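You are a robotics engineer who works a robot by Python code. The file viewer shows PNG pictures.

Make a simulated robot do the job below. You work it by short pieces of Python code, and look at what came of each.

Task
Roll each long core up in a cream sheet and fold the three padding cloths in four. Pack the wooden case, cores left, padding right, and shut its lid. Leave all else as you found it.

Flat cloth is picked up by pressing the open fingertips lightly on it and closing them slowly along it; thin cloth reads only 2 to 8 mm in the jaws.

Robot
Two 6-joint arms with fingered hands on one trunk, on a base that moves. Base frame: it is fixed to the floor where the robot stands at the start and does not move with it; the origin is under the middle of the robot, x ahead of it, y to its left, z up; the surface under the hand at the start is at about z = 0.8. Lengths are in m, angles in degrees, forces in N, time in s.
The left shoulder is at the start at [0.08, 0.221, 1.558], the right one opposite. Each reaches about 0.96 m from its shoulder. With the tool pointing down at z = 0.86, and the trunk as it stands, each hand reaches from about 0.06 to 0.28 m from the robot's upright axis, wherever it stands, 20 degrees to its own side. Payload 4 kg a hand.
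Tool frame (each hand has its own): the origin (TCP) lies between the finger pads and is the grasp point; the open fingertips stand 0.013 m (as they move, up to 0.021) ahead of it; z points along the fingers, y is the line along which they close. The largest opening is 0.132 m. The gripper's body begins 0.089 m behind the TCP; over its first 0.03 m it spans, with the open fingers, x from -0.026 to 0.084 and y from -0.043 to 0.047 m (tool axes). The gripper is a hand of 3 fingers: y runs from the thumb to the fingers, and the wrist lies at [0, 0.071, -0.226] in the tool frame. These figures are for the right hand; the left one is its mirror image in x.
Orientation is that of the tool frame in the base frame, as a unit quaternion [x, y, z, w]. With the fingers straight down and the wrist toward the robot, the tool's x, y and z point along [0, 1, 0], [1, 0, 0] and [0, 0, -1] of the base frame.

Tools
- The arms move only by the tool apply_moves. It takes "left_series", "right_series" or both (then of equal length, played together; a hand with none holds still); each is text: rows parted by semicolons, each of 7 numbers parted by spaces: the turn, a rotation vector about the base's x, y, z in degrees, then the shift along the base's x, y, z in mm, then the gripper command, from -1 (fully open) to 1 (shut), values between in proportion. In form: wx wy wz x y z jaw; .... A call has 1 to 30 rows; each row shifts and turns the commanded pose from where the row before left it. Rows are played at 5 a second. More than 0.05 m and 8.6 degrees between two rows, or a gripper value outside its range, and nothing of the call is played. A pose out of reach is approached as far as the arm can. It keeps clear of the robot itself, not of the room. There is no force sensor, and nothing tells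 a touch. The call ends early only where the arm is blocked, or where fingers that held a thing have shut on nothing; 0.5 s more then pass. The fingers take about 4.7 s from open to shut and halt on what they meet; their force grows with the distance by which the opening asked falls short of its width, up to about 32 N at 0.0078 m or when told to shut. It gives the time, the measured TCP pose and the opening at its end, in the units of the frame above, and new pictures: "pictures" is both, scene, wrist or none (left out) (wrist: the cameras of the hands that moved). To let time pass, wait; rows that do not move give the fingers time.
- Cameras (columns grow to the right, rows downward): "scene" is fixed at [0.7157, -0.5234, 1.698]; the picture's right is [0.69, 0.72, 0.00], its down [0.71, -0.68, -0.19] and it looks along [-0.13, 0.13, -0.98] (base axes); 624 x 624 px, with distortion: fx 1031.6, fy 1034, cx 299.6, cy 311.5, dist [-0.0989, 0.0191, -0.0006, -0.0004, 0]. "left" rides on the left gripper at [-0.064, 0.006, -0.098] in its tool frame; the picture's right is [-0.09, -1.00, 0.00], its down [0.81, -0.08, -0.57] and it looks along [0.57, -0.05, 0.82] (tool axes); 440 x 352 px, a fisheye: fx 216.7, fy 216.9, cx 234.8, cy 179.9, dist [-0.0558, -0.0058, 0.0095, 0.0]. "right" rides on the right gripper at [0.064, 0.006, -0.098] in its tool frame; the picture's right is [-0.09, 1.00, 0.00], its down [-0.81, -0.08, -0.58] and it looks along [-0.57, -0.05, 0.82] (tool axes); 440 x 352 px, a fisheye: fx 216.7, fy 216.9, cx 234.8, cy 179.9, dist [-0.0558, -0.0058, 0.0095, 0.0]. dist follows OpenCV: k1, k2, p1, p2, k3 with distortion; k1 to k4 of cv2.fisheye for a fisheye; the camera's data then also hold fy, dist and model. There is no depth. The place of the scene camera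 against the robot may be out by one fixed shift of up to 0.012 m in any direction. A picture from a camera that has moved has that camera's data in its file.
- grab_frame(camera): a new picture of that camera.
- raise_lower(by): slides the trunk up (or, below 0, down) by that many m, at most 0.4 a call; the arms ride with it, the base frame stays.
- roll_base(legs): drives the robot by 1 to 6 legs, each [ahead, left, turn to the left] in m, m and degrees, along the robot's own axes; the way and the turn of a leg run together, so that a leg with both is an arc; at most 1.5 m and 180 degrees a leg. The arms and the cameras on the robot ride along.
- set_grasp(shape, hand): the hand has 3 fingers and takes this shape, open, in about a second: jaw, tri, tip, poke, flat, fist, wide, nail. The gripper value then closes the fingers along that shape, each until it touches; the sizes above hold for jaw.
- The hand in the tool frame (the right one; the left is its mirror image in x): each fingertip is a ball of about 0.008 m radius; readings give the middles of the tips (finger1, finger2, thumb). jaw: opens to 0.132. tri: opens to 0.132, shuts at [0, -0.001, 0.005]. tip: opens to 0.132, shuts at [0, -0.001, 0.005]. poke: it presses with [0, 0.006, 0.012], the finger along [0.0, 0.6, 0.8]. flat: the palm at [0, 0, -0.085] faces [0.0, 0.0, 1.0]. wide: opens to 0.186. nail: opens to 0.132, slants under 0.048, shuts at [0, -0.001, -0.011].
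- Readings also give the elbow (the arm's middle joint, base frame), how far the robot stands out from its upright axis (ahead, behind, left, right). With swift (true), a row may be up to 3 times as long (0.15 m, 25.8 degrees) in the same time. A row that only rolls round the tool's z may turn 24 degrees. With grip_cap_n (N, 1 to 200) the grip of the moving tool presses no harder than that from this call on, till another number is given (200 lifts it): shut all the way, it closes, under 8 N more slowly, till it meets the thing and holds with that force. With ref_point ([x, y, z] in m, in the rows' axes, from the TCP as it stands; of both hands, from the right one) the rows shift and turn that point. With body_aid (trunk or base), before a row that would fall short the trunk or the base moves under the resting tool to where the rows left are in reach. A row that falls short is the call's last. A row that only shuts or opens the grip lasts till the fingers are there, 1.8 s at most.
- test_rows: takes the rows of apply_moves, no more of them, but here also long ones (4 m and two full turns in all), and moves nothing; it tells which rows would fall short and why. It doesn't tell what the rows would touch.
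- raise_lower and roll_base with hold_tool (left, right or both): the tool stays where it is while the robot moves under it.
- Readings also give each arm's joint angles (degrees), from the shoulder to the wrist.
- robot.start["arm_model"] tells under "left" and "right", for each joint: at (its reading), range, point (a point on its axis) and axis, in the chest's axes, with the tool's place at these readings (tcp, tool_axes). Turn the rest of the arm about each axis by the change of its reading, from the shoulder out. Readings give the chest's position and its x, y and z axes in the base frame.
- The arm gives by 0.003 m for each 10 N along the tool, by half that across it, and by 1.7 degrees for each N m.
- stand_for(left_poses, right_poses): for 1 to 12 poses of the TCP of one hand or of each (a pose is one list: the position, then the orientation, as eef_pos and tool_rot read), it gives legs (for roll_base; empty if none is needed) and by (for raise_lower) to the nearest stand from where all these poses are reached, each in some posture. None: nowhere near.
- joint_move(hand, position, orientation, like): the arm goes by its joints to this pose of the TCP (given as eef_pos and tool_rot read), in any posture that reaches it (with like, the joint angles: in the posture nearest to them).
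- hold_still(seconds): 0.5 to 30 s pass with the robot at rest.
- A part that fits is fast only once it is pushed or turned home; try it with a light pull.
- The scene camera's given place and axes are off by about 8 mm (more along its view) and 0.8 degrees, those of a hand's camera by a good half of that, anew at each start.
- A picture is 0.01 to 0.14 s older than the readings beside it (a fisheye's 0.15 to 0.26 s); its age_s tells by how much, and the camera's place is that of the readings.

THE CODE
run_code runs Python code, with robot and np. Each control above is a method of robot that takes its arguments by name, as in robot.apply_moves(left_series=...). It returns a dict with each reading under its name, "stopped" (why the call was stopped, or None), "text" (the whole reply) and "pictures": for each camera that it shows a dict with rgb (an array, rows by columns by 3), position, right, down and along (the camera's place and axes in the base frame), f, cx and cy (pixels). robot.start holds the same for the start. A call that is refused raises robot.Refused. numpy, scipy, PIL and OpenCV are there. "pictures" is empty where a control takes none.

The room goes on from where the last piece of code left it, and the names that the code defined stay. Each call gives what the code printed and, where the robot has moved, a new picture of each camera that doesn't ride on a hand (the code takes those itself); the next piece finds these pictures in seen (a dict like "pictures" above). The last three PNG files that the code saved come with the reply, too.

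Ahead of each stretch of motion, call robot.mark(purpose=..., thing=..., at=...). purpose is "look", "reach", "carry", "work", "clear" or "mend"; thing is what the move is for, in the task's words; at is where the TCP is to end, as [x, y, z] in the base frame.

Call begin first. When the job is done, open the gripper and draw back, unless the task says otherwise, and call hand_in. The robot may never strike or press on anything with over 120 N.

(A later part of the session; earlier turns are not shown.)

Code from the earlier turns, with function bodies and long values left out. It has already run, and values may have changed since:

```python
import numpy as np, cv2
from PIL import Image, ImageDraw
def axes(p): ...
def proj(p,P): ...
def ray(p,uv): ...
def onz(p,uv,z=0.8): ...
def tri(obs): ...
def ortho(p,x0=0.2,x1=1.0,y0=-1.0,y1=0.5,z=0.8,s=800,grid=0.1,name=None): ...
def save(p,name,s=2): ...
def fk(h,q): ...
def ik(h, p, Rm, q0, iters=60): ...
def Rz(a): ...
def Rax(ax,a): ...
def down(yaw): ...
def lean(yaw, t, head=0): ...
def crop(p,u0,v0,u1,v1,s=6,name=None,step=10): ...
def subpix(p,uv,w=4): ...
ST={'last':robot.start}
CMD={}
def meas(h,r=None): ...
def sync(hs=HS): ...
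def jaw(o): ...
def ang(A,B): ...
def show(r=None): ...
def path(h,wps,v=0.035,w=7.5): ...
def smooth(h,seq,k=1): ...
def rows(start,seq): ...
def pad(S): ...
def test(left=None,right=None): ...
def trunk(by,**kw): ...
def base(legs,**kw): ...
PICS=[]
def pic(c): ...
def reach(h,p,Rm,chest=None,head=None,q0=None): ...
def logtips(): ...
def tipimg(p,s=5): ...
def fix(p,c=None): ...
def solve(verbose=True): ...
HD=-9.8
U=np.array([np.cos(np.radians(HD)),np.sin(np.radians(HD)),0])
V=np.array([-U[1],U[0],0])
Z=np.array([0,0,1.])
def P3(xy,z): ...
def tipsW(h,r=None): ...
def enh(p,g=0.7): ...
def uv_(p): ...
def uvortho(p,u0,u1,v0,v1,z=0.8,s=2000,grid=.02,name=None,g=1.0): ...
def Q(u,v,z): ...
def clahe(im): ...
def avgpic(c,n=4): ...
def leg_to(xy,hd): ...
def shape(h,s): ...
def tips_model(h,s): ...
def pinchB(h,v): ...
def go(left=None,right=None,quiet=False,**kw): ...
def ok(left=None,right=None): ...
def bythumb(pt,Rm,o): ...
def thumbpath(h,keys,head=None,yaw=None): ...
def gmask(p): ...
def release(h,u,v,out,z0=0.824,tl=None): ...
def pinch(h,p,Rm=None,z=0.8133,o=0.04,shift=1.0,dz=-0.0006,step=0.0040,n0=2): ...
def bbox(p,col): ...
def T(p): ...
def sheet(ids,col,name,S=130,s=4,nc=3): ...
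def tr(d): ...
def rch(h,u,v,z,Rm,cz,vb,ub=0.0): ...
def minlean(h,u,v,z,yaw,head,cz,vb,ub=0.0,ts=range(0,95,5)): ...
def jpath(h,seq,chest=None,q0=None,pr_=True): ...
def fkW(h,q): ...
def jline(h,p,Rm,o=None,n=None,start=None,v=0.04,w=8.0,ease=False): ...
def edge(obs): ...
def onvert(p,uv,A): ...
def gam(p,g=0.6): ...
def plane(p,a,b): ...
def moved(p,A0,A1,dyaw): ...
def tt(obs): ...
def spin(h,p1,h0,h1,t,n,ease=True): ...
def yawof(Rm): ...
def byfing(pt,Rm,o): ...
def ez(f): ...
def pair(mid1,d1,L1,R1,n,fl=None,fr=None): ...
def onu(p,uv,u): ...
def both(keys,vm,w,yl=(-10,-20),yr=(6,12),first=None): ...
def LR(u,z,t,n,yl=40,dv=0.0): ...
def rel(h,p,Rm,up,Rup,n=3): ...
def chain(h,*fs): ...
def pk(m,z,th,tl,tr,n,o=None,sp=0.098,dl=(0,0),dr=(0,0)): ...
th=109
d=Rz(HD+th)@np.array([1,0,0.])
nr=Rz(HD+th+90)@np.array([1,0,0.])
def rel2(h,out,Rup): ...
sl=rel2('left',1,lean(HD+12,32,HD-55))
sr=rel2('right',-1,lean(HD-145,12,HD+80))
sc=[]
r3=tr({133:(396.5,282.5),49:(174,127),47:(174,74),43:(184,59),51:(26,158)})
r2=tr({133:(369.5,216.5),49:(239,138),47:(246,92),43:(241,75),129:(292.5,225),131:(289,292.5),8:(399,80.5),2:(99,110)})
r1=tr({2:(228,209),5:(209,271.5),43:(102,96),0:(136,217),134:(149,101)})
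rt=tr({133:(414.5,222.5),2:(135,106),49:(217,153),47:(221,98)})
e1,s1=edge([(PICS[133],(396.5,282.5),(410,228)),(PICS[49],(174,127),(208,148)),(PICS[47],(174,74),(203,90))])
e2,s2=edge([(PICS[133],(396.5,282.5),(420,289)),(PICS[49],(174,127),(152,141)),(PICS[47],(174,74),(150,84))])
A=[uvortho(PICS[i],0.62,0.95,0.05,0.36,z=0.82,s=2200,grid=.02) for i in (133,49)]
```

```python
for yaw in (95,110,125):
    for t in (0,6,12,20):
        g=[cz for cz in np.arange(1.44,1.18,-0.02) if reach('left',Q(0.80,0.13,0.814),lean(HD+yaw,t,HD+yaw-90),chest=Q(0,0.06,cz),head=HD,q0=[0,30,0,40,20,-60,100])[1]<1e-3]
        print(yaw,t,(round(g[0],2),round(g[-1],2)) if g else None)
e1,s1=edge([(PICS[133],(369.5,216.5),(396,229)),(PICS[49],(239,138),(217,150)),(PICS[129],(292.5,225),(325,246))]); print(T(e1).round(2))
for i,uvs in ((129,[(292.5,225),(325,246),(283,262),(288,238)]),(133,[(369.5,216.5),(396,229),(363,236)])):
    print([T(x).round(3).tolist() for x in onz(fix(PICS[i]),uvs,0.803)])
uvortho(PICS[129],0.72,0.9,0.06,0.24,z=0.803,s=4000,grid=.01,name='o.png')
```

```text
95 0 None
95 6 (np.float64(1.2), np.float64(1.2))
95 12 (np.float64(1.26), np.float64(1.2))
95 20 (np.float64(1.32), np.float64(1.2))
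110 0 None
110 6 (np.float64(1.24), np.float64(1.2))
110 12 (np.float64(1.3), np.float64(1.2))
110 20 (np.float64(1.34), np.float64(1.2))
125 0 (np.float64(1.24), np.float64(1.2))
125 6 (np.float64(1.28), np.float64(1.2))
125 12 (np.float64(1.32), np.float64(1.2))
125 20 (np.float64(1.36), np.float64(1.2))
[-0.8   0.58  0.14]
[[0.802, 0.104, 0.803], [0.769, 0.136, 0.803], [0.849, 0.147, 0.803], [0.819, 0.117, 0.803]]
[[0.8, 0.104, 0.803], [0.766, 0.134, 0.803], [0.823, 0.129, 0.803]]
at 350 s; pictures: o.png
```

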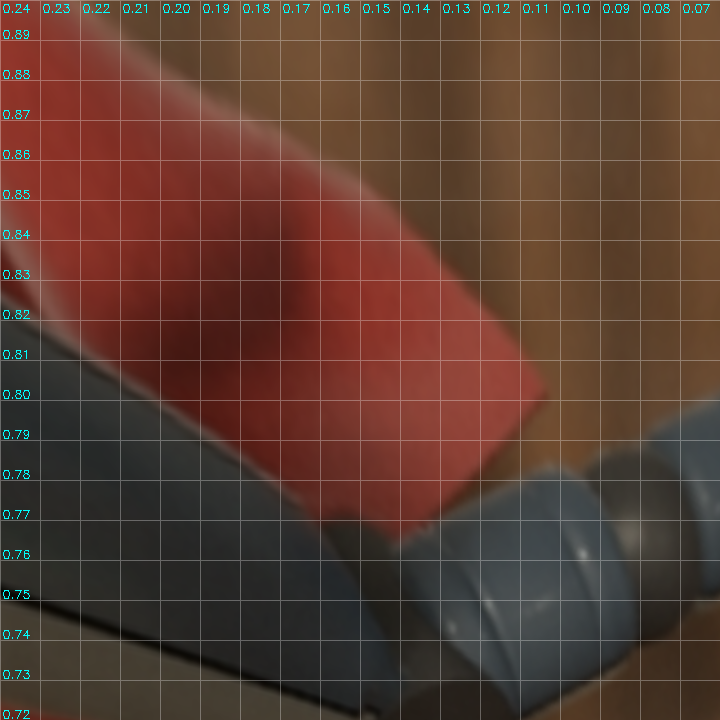

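```python
RC=lean(HD+108,13,HD+18)
for P,Rm in (((0.58,0.13,0.97),lean(HD+108,18,HD+18)),((0.62,0.13,0.95),lean(HD+108,18,HD+18))):
    q=[0,20,0,80,-20,-60,110]; out=[]
    for cz in (1.575,1.5,1.4,1.28):
        q,e=reach('left',Q(*P),Rm,chest=Q(0,0.06,cz),head=HD,q0=q); out.append((np.round(q).astype(int).tolist(),round(e,3)))
    print(P,out)
for P,Rm in (((0.45,-0.12,1.0),lean(HD-70,75,HD+20)),((0.48,-0.12,0.98),lean(HD-80,70,HD+10))):
    q=[20,-20,0,100,70,-90,0]; out=[]
    for cz in (1.575,1.5,1.4,1.28):
        q,e=reach('right',Q(*P),Rm,chest=Q(0,0.06,cz),head=HD,q0=q); out.append((np.round(q).astype(int).tolist(),round(e,3)))
    print(P,out)
print(ST['last']['right_joint angles'],ST['last']['left_joint angles'])
```

```text
(0.58, 0.13, 0.97) [([-14, 8, 0, 84, 29, -59, 108], np.float64(0.0)), ([-14, 8, 0, 96, 26, -70, 115], np.float64(0.0)), ([-14, 12, 0, 108, 25, -84, 122], np.float64(0.0)), ([-14, 23, 0, 116, 25, -101, 129], np.float64(0.0))]
(0.62, 0.13, 0.95) [([-13, 15, 0, 72, 31, -55, 104], np.float64(0.0)), ([-13, 14, 0, 85, 28, -66, 111], np.float64(0.0)), ([-13, 17, 0, 98, 26, -80, 118], np.float64(0.0)), ([-13, 25, 0, 107, 25, -96, 126], np.float64(0.0))]
(0.45, -0.12, 1.0) [([28, -19, 0, 89, 80, -85, -9], np.float64(0.0)), ([28, -23, 0, 105, 79, -87, 3], np.float64(0.0)), ([28, -25, 0, 123, 78, -91, 19], np.float64(0.0)), ([28, -20, 0, 141, 80, -95, 40], np.float64(0.0))]
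(0.48, -0.12, 0.98) [([18, -19, 0, 89, 82, -66, -2], np.float64(0.0)), ([18, -23, 0, 105, 77, -69, 11], np.float64(0.0)), ([18, -25, 0, 123, 71, -73, 27], np.float64(0.0)), ([18, -20, 0, 141, 66, -81, 48], np.float64(0.0))]
[16.5, -22.9, 0.0, 105.0, 47.8, -61.9, 115.3] [-28.9, -19.9, 0.0, 101.8, 37.8, -88.6, 27.3]
at 350 s; pictures: none, as the robot has not moved
```

```python
sl=jline('left',Q(0.62,0.13-0.18,0.95),lean(HD+108,18,HD+18),0.04); sr=jline('right',Q(0.48,-0.30,0.98),lean(HD-80,70,HD+10),0.04)
n=max(len(sl),len(sr))
sl=smooth('left',jline('left',Q(0.62,0.13-0.18,0.95),lean(HD+108,18,HD+18),0.04,n=n),1); sr=smooth('right',jline('right',Q(0.48,-0.30,0.98),lean(HD-80,70,HD+10),0.04,n=n),1)
print(n,min(s[0][2] for s in sl),min(s[0][2] for s in sr),[T(s[0]).round(2).tolist() for s in sr[::3]])
if min(s[0][2] for s in sl+sr)>0.885 and ok(sl,sr):
    robot.mark(purpose='reach',thing='red padding cloth',at=Q(0.80,0.13,0.86).tolist())
    r=go(sl,sr)
    if not r['bad']:
        base([leg_to(Q(0.0,0.06,0),HD)]); r=trunk(1.285-ST['last']['chest position'][2],hold_tool='both'); print(r['text'][:200])
        pl=avgpic('left'); pr=avgpic('right'); save(pl,'l.png'); save(pr,'r.png')
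```

```text
13 0.9085581346111915 0.9116842861300964 [[0.37, -0.32, 0.91], [0.4, -0.32, 0.91], [0.43, -0.32, 0.92], [0.46, -0.31, 0.95], [0.48, -0.3, 0.98]]
13 rows: every row is in reach
left fingertips at the last pose, as now bent (base frame): [[0.611, -0.125, 0.948], [0.589, -0.128, 0.939], [0.608, -0.183, 0.945]]
right fingertips at the last pose, as now bent (base frame): [[0.431, -0.405, 0.991], [0.423, -0.406, 0.968], [0.426, -0.349, 0.98]]
t 353.1 stopped None base [-0.0185, -0.1208, -10.2] chest z 1.575
left [ 0.6032 -0.1551  0.949 ] err mm [ 0.8 -0.3 -1. ] ang 0.1 open 0.041 q [-13, 13, 0, 74, 31, -55, 104]
right [ 0.4225 -0.3786  0.9813] err mm [ 0.6 -1.3  1.3] ang 0.4 open 0.0398 q [18, -21, 0, 91, 82, -66, -3]
t 355.3 stopped None base [0.0084, 0.0611, -9.9] chest z 1.5751
left [0.6313 0.0274 0.9488] err mm [0. 0. 0.] ang 0.0 open 0.041 q [-13, 13, 0, 74, 31, -55, 104]
right [ 0.4517 -0.1962  0.9817] err mm [0. 0. 0.] ang 0.0 open 0.0398 q [18, -20, 0, 91, 82, -66, -2]
t 356.4 stopped None base [0.0084, 0.061, -9.9] chest z 1.5413
left [0.6315 0.0263 0.949 ] err mm [0. 0. 0.] ang 0.0 open 0.041 q [-13, 12, 0, 81, 29, -60, 107]
right [ 0.4519 -0.1973  0.9818] err mm [0. 0. 0.] ang 0.0 open 0.0398 q [18, -22, 0, 98, 79, -67, 4]
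time_s: 356.4
left_eef_pos: [0.6315, 0.0263, 0.949]
left_tool_rot: [-0.072, 0.985, 0.012, 0.155]
left_opening: 0.041
left_shape: jaw
left_fingertips: [[-0.0123, 0.0281, 0.005], [0.0118, 0.0283, 0.0052
at 356 s; pictures: scene, l.png, r.png
```

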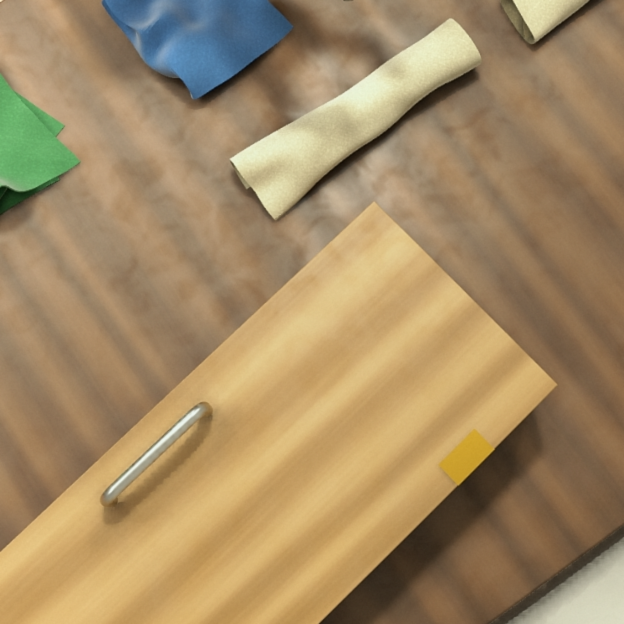

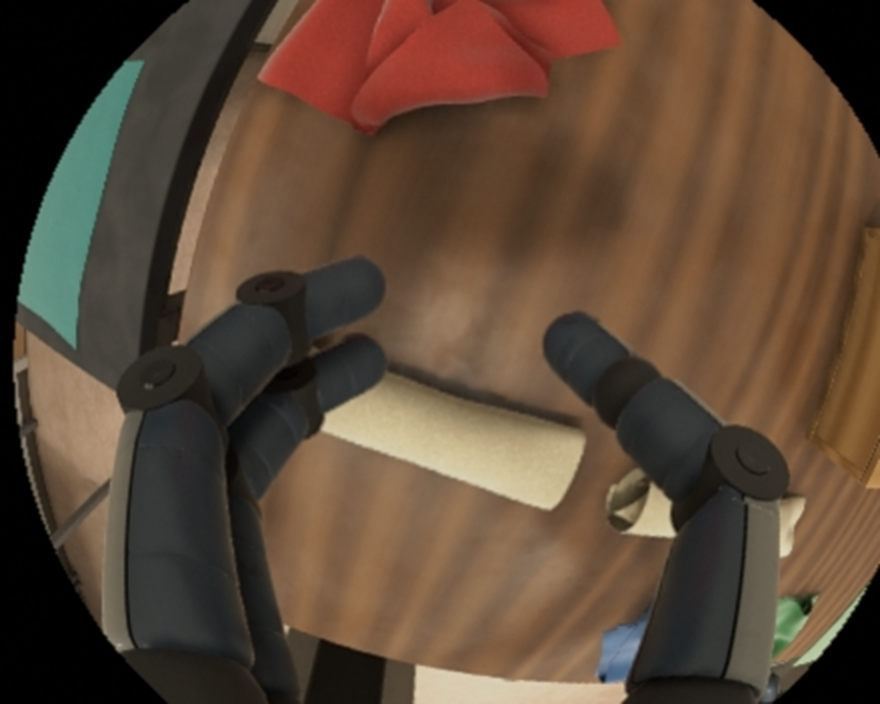

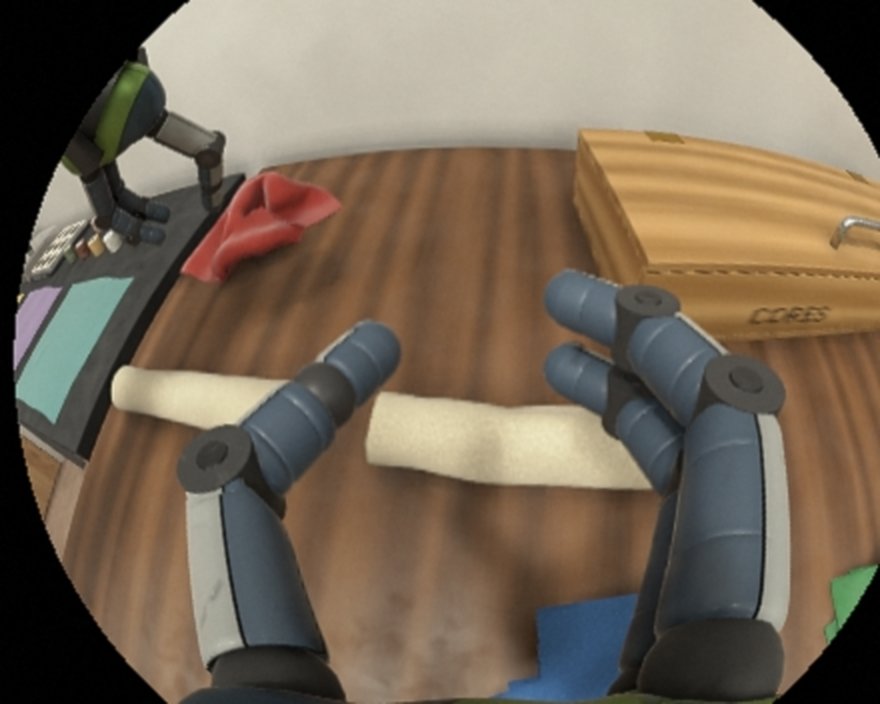

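```python
print(r['text']); print(r['stopped'])
```

```text
time_s: 356.4
left_eef_pos: [0.6315, 0.0263, 0.949]
left_tool_rot: [-0.072, 0.985, 0.012, 0.155]
left_opening: 0.041
left_shape: jaw
left_fingertips: [[-0.0123, 0.0281, 0.005], [0.0118, 0.0283, 0.0052], [0.0006, -0.0292, 0.004]]
left_joint angles: [-12.8, 12.4, 0.0, 80.7, 29.4, -60.4, 107.4]
left_elbow: [0.235, 0.22, 1.183]
right_eef_pos: [0.4519, -0.1973, 0.9818]
right_tool_rot: [0.819, 0.002, 0.574, 0.0]
right_opening: 0.0398
right_shape: jaw
right_fingertips: [[0.0125, 0.0277, 0.0044], [-0.0115, 0.0281, 0.0049], [-0.0005, -0.0288, 0.0043]]
right_joint angles: [17.5, -22.5, 0.0, 98.3, 79.3, -66.9, 3.7]
right_elbow: [-0.047, -0.119, 1.18]
right hand out of reach, approached as far as the arm can: row 1
trunk travel left (down, up): [-0.794, 0.046]
robot x, y, heading: [0.0084, 0.061, -9.9]
stands out: [0.66, 0.29, 0.3, 0.34]
chest position: [0.0106, 0.0607, 1.5413]
chest axes: [[0.9849, -0.1733, -0.0011], [0.1733, 0.9849, 0.0008], [0.0009, -0.001, 1.0]]
None
at 356 s; pictures: none, as the robot has not moved
```

```python
sr=smooth('right',jline('right',Q(0.60,-0.03,0.98),lean(HD-68,72,HD+22),0.04),1)
q=ST['last']['right_joint angles']
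for cz in (1.54,1.4,1.285):
    q,e=reach('right',sr[-1][0],sr[-1][1],chest=Q(0,0.06,cz),head=HD,q0=q); print(np.round(q),e, (fk('right',q)[2][3]).round(3))
if ok(None,sr):
    robot.mark(purpose='reach',thing='red padding cloth',at=Q(0.80,0.13,0.86).tolist())
    go(None,sr); r=trunk(1.285-ST['last']['chest position'][2],hold_tool='both'); print([l for l in r['text'].split('\n') if 'reach' in l or 'elbow' in l])
```

```text
[  3.  -1.   0.  78.  81. -64.   3.] 3.597918997946989e-05 [ 0.104 -0.22  -0.375]
[  3.  -4.   0. 104.  71. -70.  29.] 3.019491582074147e-05 [ 0.085 -0.219 -0.376]
[  3.   0.   0. 120.  66. -77.  48.] 1.4753205540665955e-06 [ 0.113 -0.22  -0.374]
5 rows: every row is in reach
right fingertips at the last pose, as now bent (base frame): [[0.6, -0.156, 0.99], [0.593, -0.158, 0.967], [0.583, -0.102, 0.979]]
t 357.9 stopped None base [0.0084, 0.0611, -9.9] chest z 1.5416
left [0.6311 0.0262 0.9486] err mm [-0.4 -0.1 -0.4] ang 0.0 open 0.041 q [-13, 12, 0, 81, 29, -60, 108]
right [ 0.5857 -0.1314  0.9798] err mm [-0.4  0.3 -0.2] ang 0.2 open 0.0398 q [2, -2, 0, 79, 81, -64, 4]
t 362.6 stopped None base [0.0084, 0.061, -9.9] chest z 1.286
left [0.6318 0.0265 0.9494] err mm [0. 0. 0.] ang 0.0 open 0.041 q [-13, 24, 0, 110, 26, -96, 126]
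right [ 0.586  -0.1316  0.9797] err mm [0. 0. 0.] ang 0.0 open 0.0398 q [2, -1, 0, 121, 66, -77, 48]
['left_elbow: [0.298, 0.194, 0.958]', 'right_elbow: [0.082, -0.176, 0.911]']
at 363 s; pictures: scene
```

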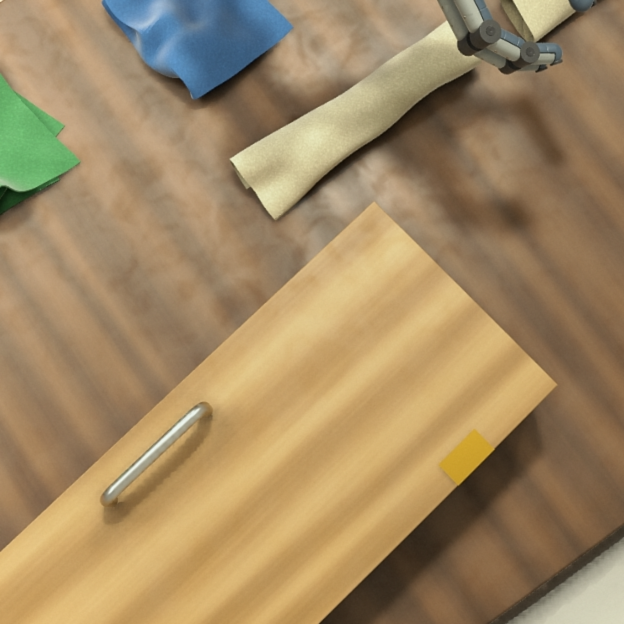

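```python
RC=Rax(Rz(HD+99)@np.array([0,-1,0.]),5.0)@lean(HD+99,16,HD+9)
print(yawof(RC), [ (RC@np.array(t))[2].round(4) for t in ([0.012,0.025,0.005],[-0.012,0.025,0.005],[0,-0.0255,0.004])])
pc=bythumb(Q(0.801,0.116,0.85),RC,0.034)
s=smooth('left',path('left',[(Q(0.72,0.125,0.92),lean(HD+103,18,HD+14),0.036,4),(pc,RC,0.034,4)]),1)
if ok(s):
    robot.mark(purpose='reach',thing='corner of the red padding cloth',at=pc.tolist())
    go(s); pl=avgpic('left'); pr=avgpic('right'); save(gam(pl,.8),'l.png'); save(gam(pr,.8),'r.png'); uvortho(pl,0.72,0.9,0.06,0.24,z=0.803,s=4000,grid=.01,name='o.png')
```

```text
(np.float64(98.29685836163044), np.float64(16.743548626826627), np.float64(25.906554726236855)) [np.float64(-0.0059), np.float64(0.0007), np.float64(-0.0061)]
8 rows: every row is in reach
left fingertips at the last pose, as now bent (base frame): [[0.821, 0.031, 0.856], [0.798, 0.032, 0.85], [0.808, -0.025, 0.849]]
t 364.7 stopped None base [0.0084, 0.0611, -9.9] chest z 1.286
left [0.808  0.0027 0.8554] err mm [-0.3 -0.4 -0.7] ang 0.2 open 0.0343 q [-9, 49, 0, 48, 30, -74, 100]
right [ 0.5858 -0.1315  0.9796] err mm [-0.2  0.1 -0.1] ang 0.0 open 0.0398 q [2, -1, 0, 121, 66, -77, 48]
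at 365 s; pictures: scene, l.png, r.png, o.png
```

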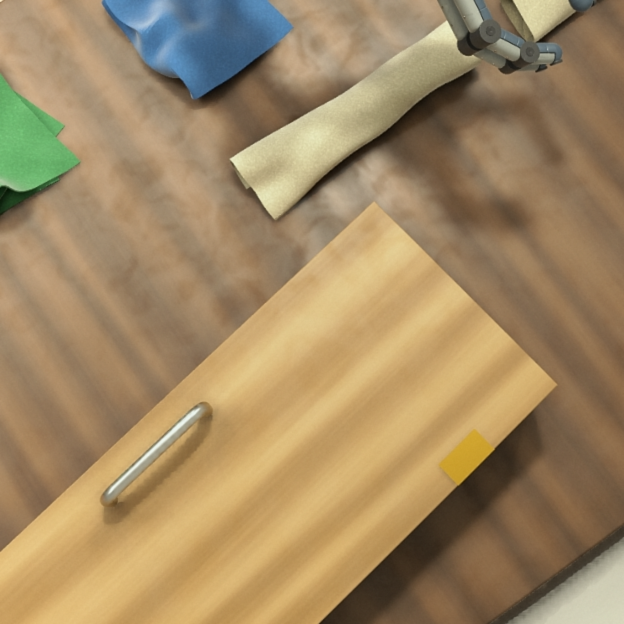

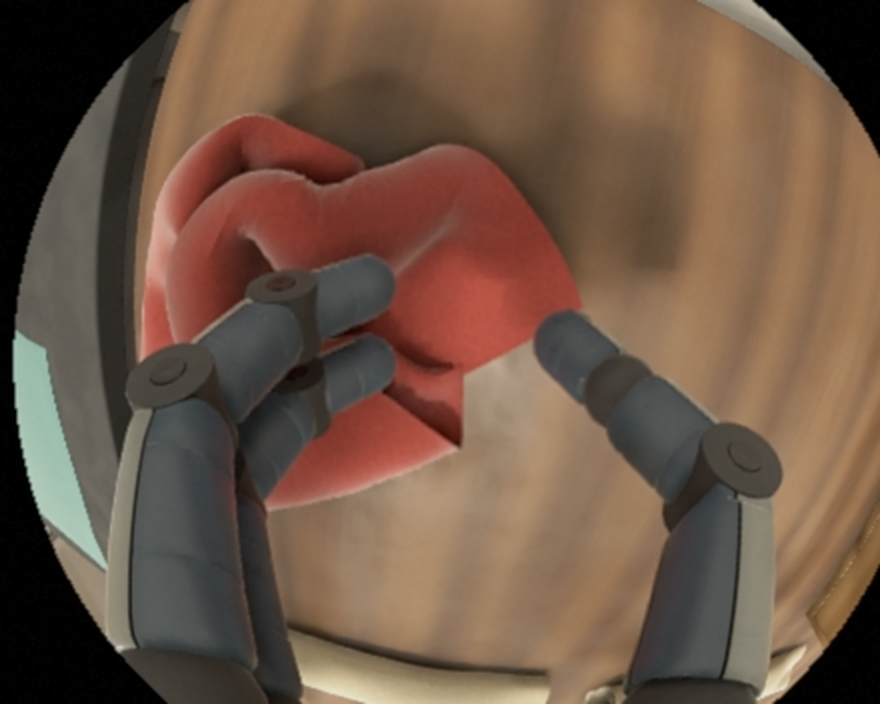

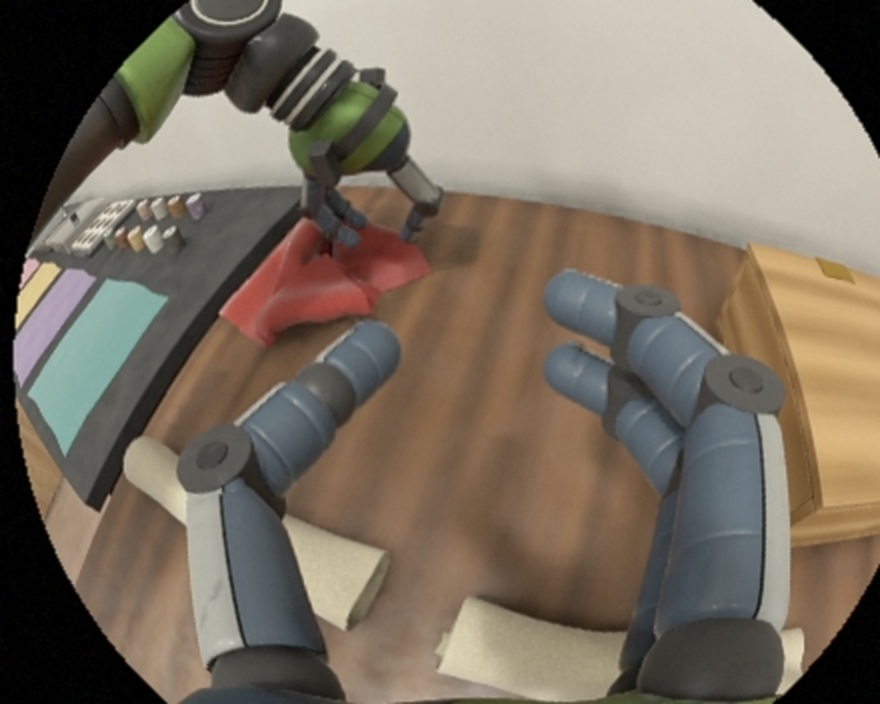

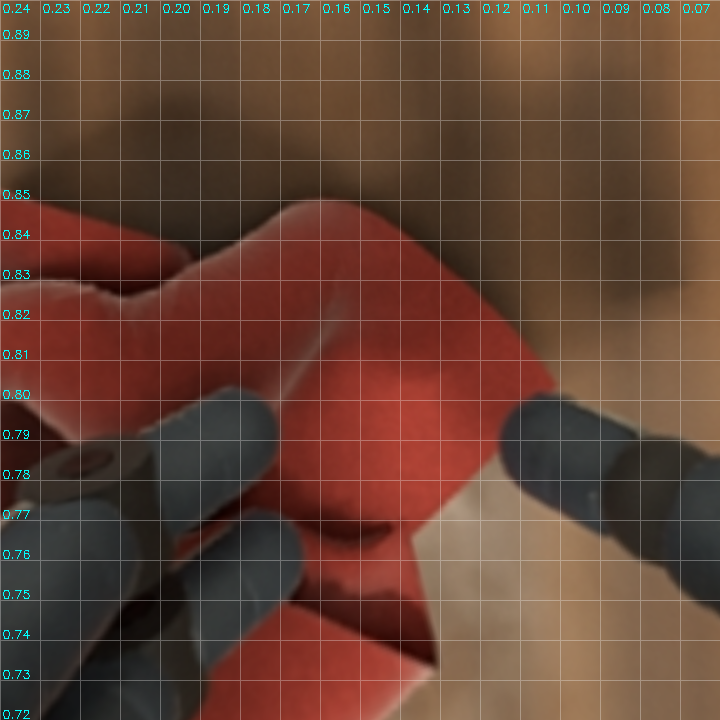

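```python
def tp(o): return np.array([[0.012,o/2+0.008,0.005],[-0.012,o/2+0.008,0.005],[0,-(o/2+0.0085),0.004]])
def tilted(R0_,yaw,o,dz=0.0003,cap=9.0):
    best=None
    for a in np.arange(0,cap+.01,0.1):
        Rm=Rax(Rz(HD+yaw)@np.array([0,-1,0.]),a)@R0_; zz=(tp(o)@Rm.T)[:,2]; e=abs(zz[:2].min()-zz[2]-dz)
        if best is None or e<best[0]: best=(e,Rm)
    return best[1]
def edgepinch(h,thumb,R0_,yaw,o=0.036,zt=0.8085,step=0.003):
    Rm=tilted(R0_,yaw,o); p=bythumb(P3(thumb,zt),Rm,o); k=int(np.argmin((tp(o)@Rm.T)[:2,2])); F=p+Rm@tp(o)[k]
    s=path(h,[(p+0.012*Z,Rm,o,2),(p+0.004*Z,None,None,1),(p,None,None,2),(None,None,None,1)])
    for oo in list(np.arange(o-step,0,-step))+[0,0,0]:
        Rm=tilted(R0_,yaw,oo); s.append((F-Rm@tp(oo)[k],Rm,oo))
    return s
s=edgepinch('left',Q(0.802,0.1125,0),lean(HD+99,16,HD+9),99)
if ok(s):
    robot.mark(purpose='reach',thing='corner of the red padding cloth',at=s[-1][0].tolist())
    go(s,grip_cap_n=18); pl=avgpic('left'); pr=avgpic('right'); save(gam(pl,.8),'l.png'); crop(gam(pr,.8),110,80,260,180,7,'r.png')
```

```text
20 rows: every row is in reach
left fingertips at the last pose, as now bent (base frame): [[0.822, 0.044, 0.816], [0.798, 0.045, 0.811], [0.809, -0.008, 0.807]]
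t 368.8 stopped None base [0.0084, 0.061, -9.9] chest z 1.286
left [0.8081 0.0165 0.8155] err mm [-0.9 -1.4 -0.1] ang 0.2 open 0.0059 q [-9, 50, 0, 42, 27, -70, 96]
right [ 0.5858 -0.1318  0.9794] err mm [-0.2 -0.2 -0.3] ang 0.1 open 0.0398 q [2, -1, 0, 121, 66, -77, 48]
at 369 s; pictures: scene, l.png, r.png
```

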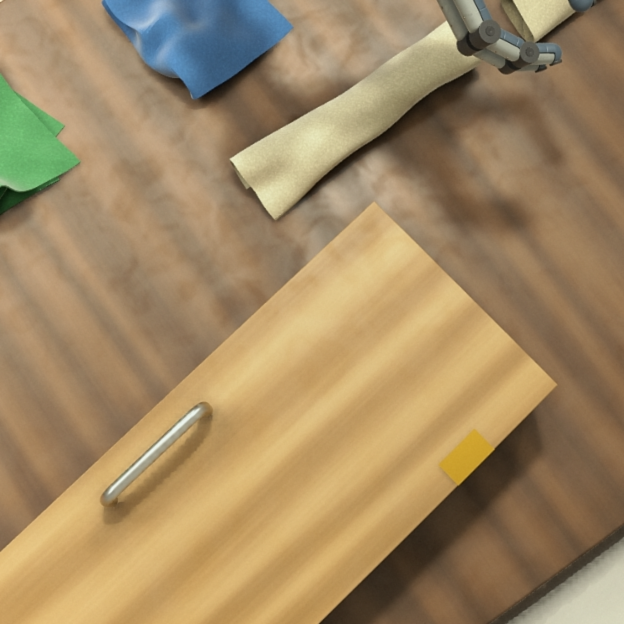

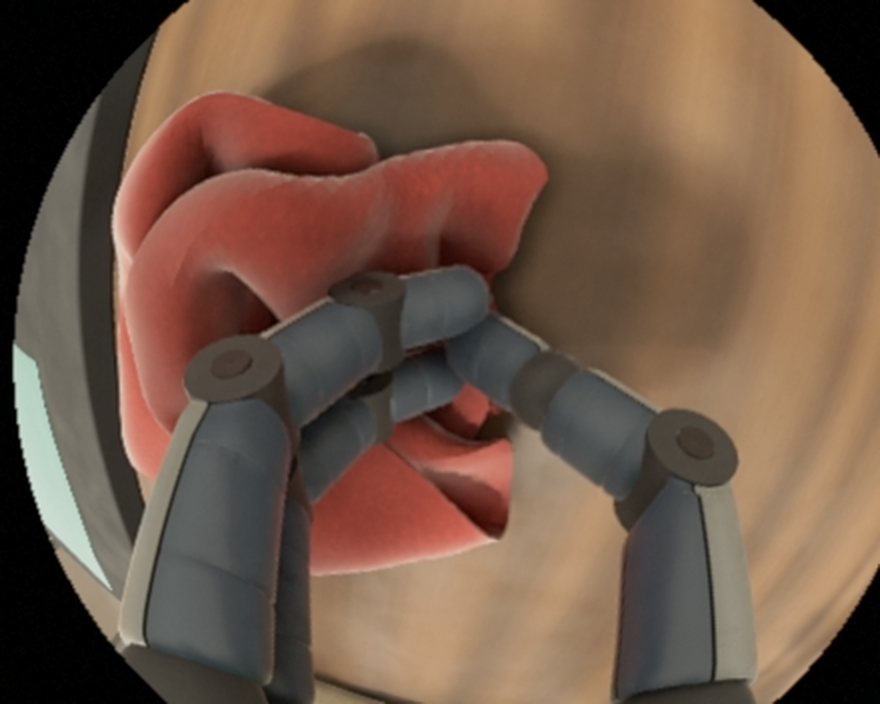

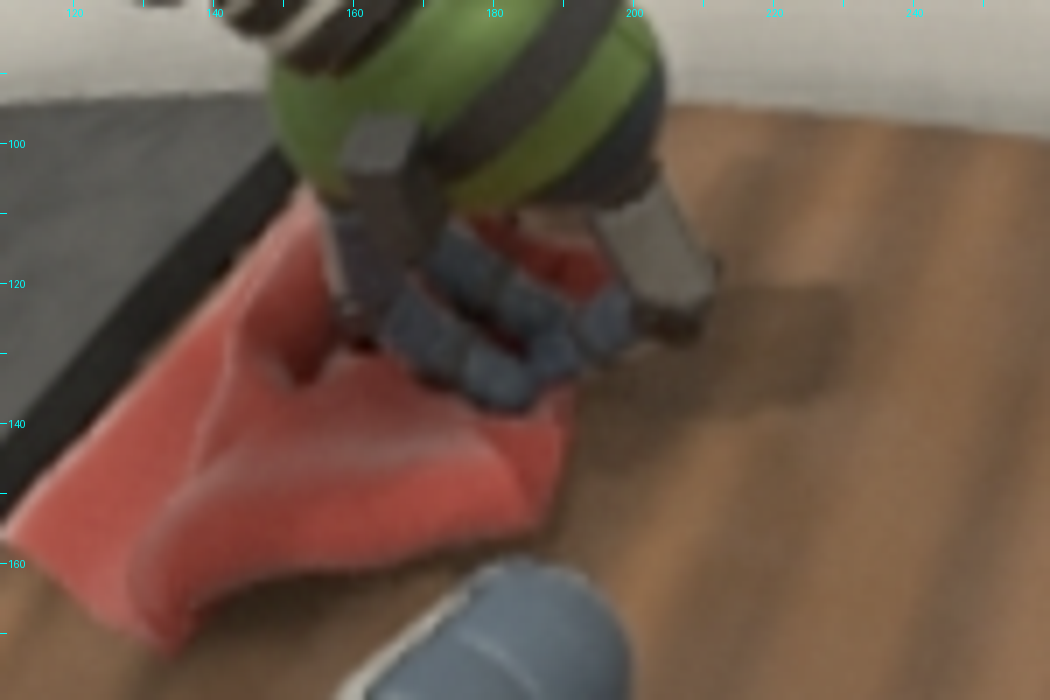

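```python
p0,R0c,_=CMD['left']
s=path('left',[(p0+0.015*Z,R0c,0.0,2),(p0+0.06*Z-0.02*U-0.01*V,None,None,3)])
robot.mark(purpose='carry',thing='red padding cloth',at=s[-1][0].tolist())
go(s); pl=avgpic('left'); pr=avgpic('right'); save(gam(pl,.8),'l.png'); crop(gam(pr,.8),110,70,260,180,7,'r.png')
```

```text
t 370.3 stopped None base [0.0084, 0.0611, -9.9] chest z 1.286
left [0.7866 0.0115 0.8748] err mm [-0.9  0.1 -0.8] ang 0.2 open 0.0007 q [-10, 46, 0, 60, 25, -82, 104]
right [ 0.5859 -0.1316  0.9794] err mm [-0.1  0.  -0.3] ang 0.0 open 0.0398 q [2, -1, 0, 121, 66, -77, 48]
at 371 s; pictures: scene, l.png, r.png
```

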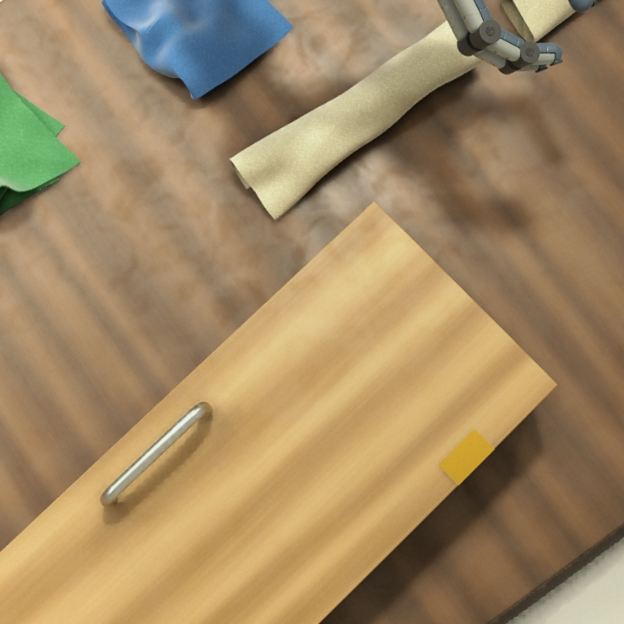

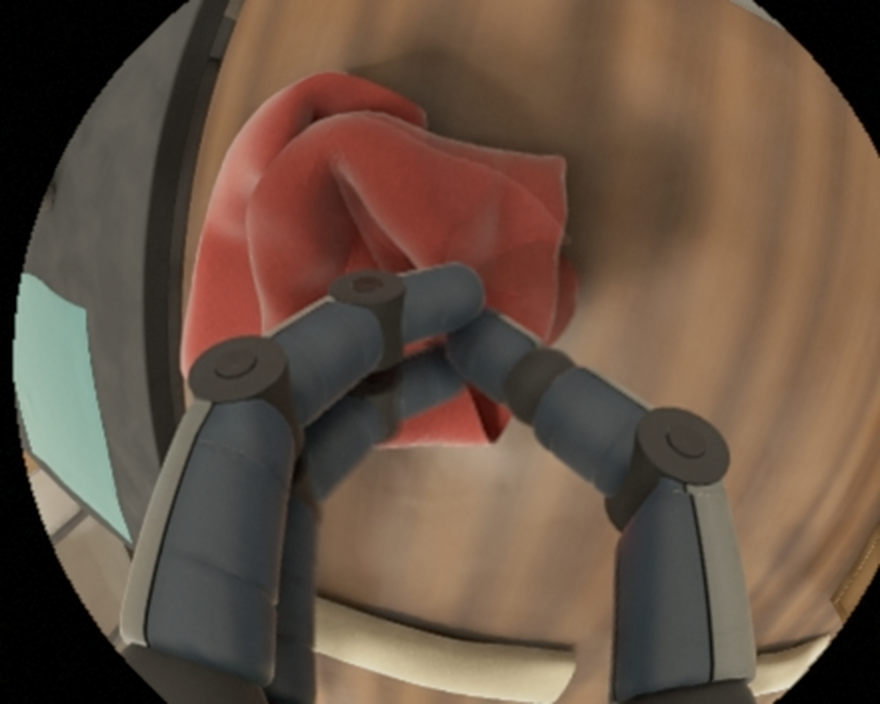

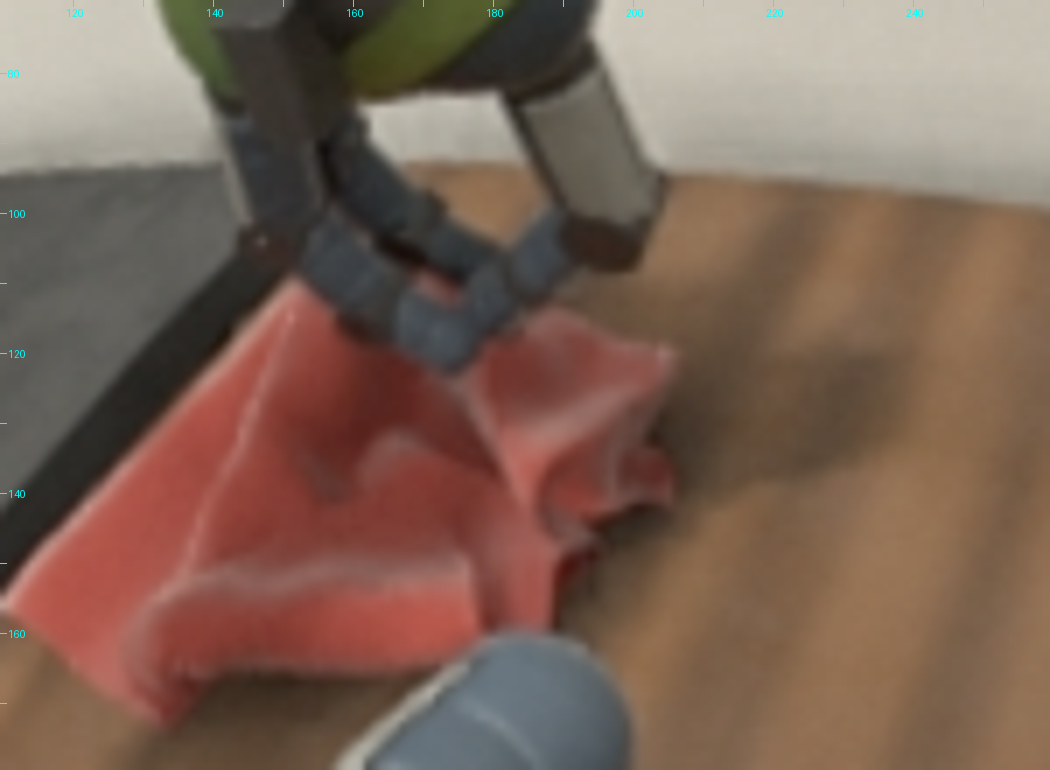

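```python
pl=avgpic('left',5); pr=avgpic('right',5); crop(gam(pl,.8),190,50,310,230,6,'a.png'); crop(gam(pr,.8),160,100,220,165,14,'b.png'); print(pl['id'],pr['id'])
```

```text
213 214
at 371 s; pictures: a.png, b.png
```

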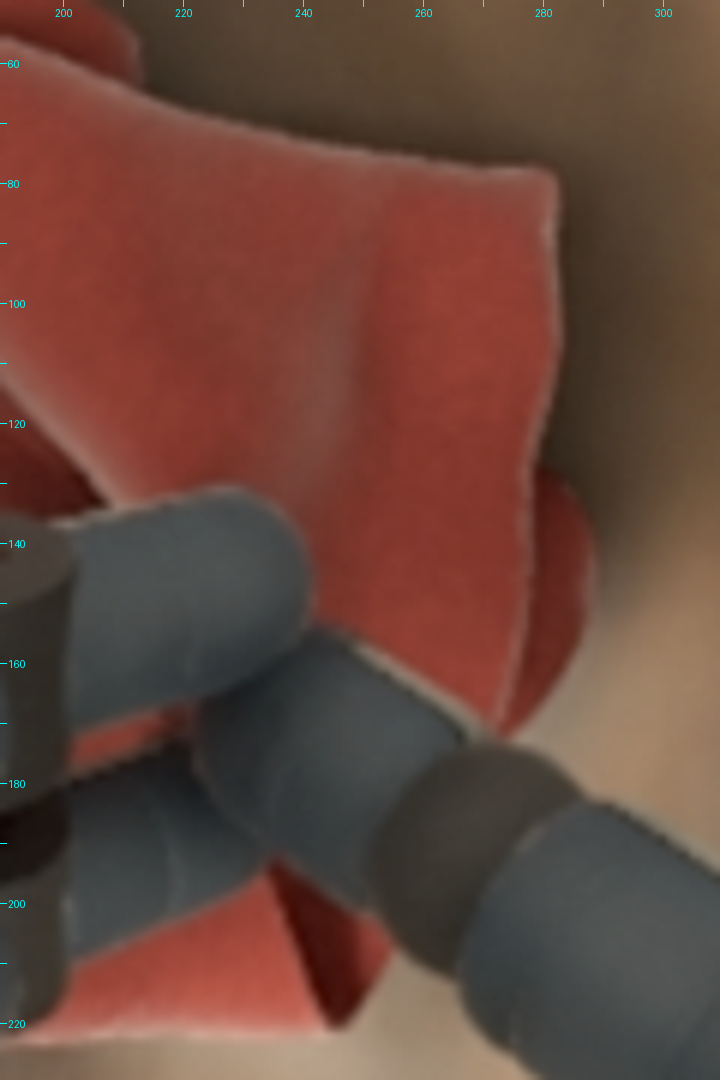

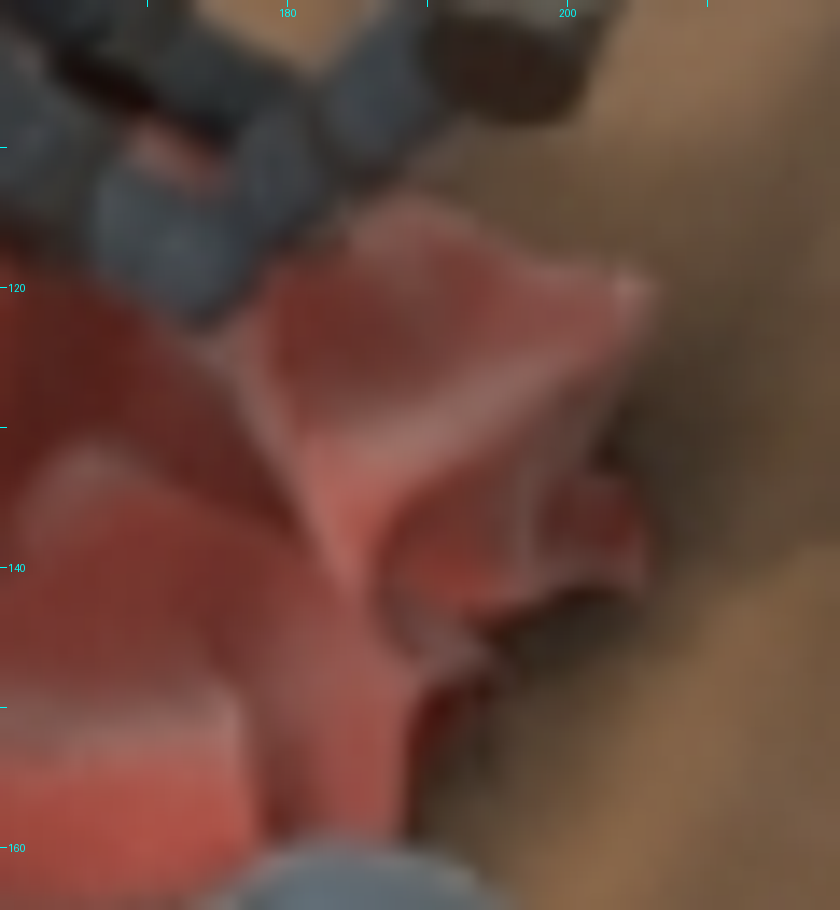

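```python
R3=Rax(Rz(HD+100)@np.array([0,-1,0.]),18.0)@lean(HD+100,14,HD+10)
s=smooth('left',path('left',[(Q(0.738,0.165,0.885),R3,0.045,5)]),1)
if ok(s):
    robot.mark(purpose='mend',thing='corner of the red padding cloth',at=Q(0.757,0.19,0.832).tolist())
    go(s); pl=avgpic('left',4); pr=avgpic('right',4); save(gam(pl,.8),'l.png'); crop(gam(pl,.8),150,60,310,200,6,'a.png'); crop(gam(pr,.8),130,100,220,175,10,'b.png'); print(pl['id'],pr['id'],proj(fix(pl),r3))
```

```text
5 rows: every row is in reach
left fingertips at the last pose, as now bent (base frame): [[0.767, 0.041, 0.886], [0.744, 0.043, 0.879], [0.755, 0.035, 0.883]]
t 372.9 stopped None base [0.0084, 0.0611, -9.9] chest z 1.286
left [0.755  0.0367 0.8844] err mm [-0.3 -0.3 -0.6] ang 0.3 open 0.0446 q [-12, 42, 0, 67, 16, -90, 108]
right [ 0.586  -0.1316  0.9794] err mm [ 0.   0.  -0.3] ang 0.0 open 0.0398 q [2, -1, 0, 121, 66, -77, 48]
215 216 [224.70438762  92.06755723]
at 373 s; pictures: scene, l.png, a.png, b.png
```

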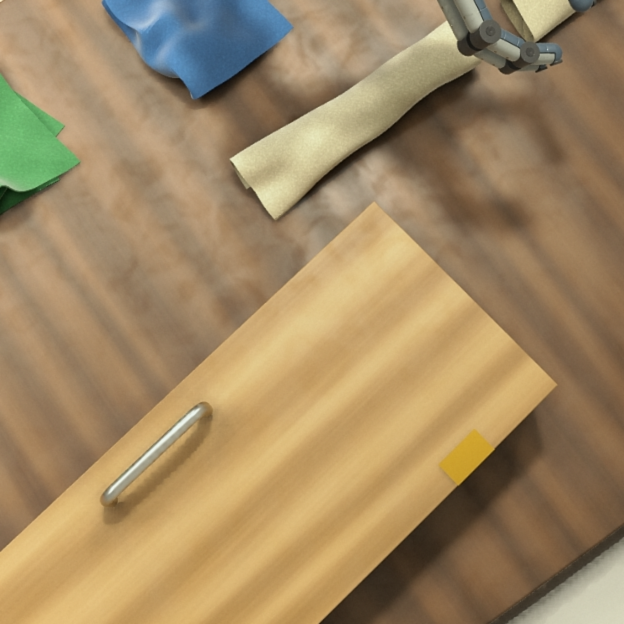

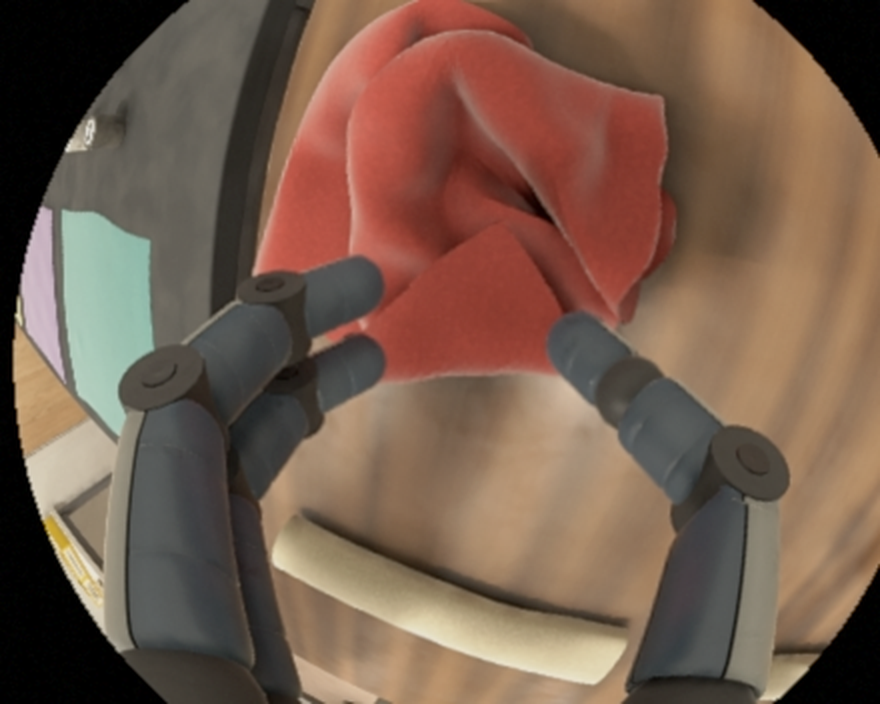

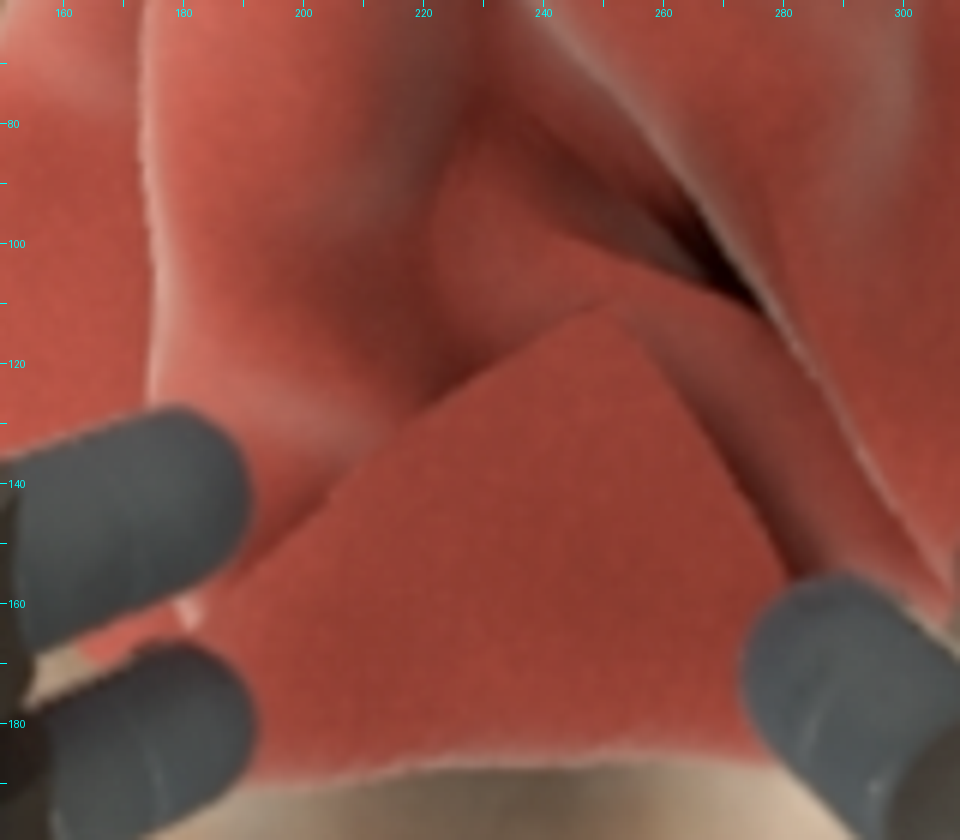

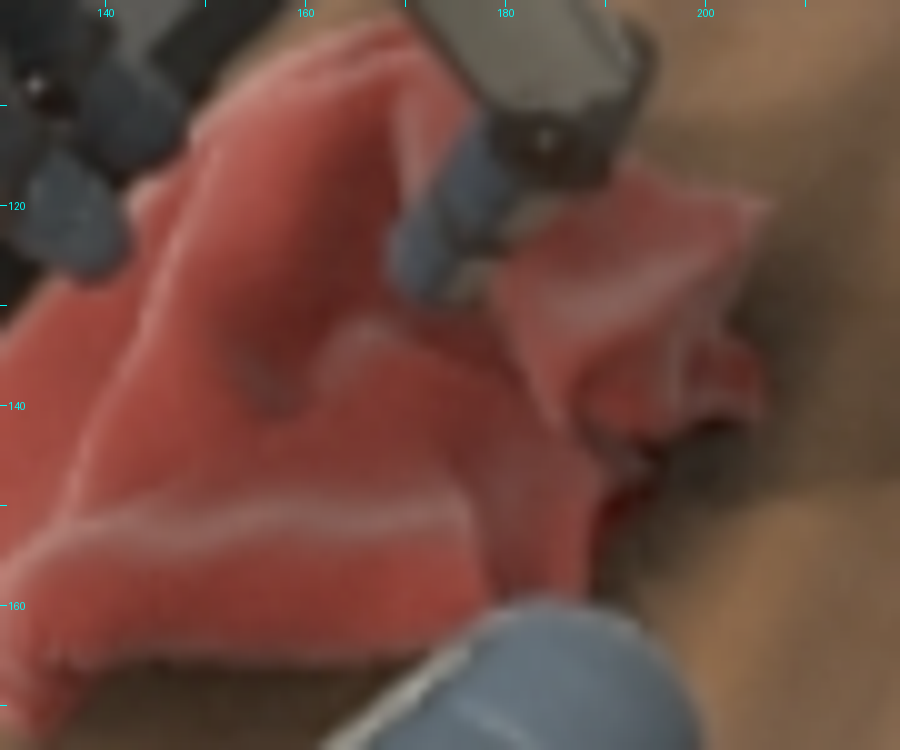

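```python
v=fix(pl); d=ray(v,(250,110))[0]
for z in (0.815,0.822,0.83,0.838,0.846):
    X=onz(v,(250,110),z)[0]; print(z,T(X).round(3),proj(fix(pr),X).round(1), [T(x).round(3)[:2].tolist() for x in onz(v,[(281,155),(215,131),(190,156)],z)], proj(fix(pr),onz(v,(281,155),z)[0]).round(1))
pr=avgpic('right',10); im=np.array(crop(pr,140,115,200,170,14)).astype(float); g=im.mean(2); g=np.clip((g-45)/(115-45),0,1)*255; Image.fromarray(g.astype(np.uint8)).save('b.png')
uvortho(pl,0.68,0.84,0.10,0.26,z=0.832,s=5000,grid=.01,name='o.png')
```

```text
0.815 [0.763 0.179 0.815] [169.1 138. ] [[0.737, 0.145], [0.738, 0.203], [0.709, 0.221]] [176.6 150.8]
0.822 [0.764 0.178 0.822] [168.8 135.2] [[0.738, 0.145], [0.74, 0.201], [0.712, 0.218]] [176.  147.4]
0.83 [0.765 0.176 0.83 ] [168.5 131.9] [[0.74, 0.145], [0.742, 0.198], [0.715, 0.214]] [175.4 143.3]
0.838 [0.765 0.174 0.838] [168.2 128.5] [[0.742, 0.145], [0.743, 0.195], [0.718, 0.211]] [174.7 139.2]
0.846 [0.766 0.173 0.846] [167.9 125.1] [[0.744, 0.145], [0.745, 0.192], [0.722, 0.207]] [174. 135.]
at 373 s; pictures: b.png, o.png
```

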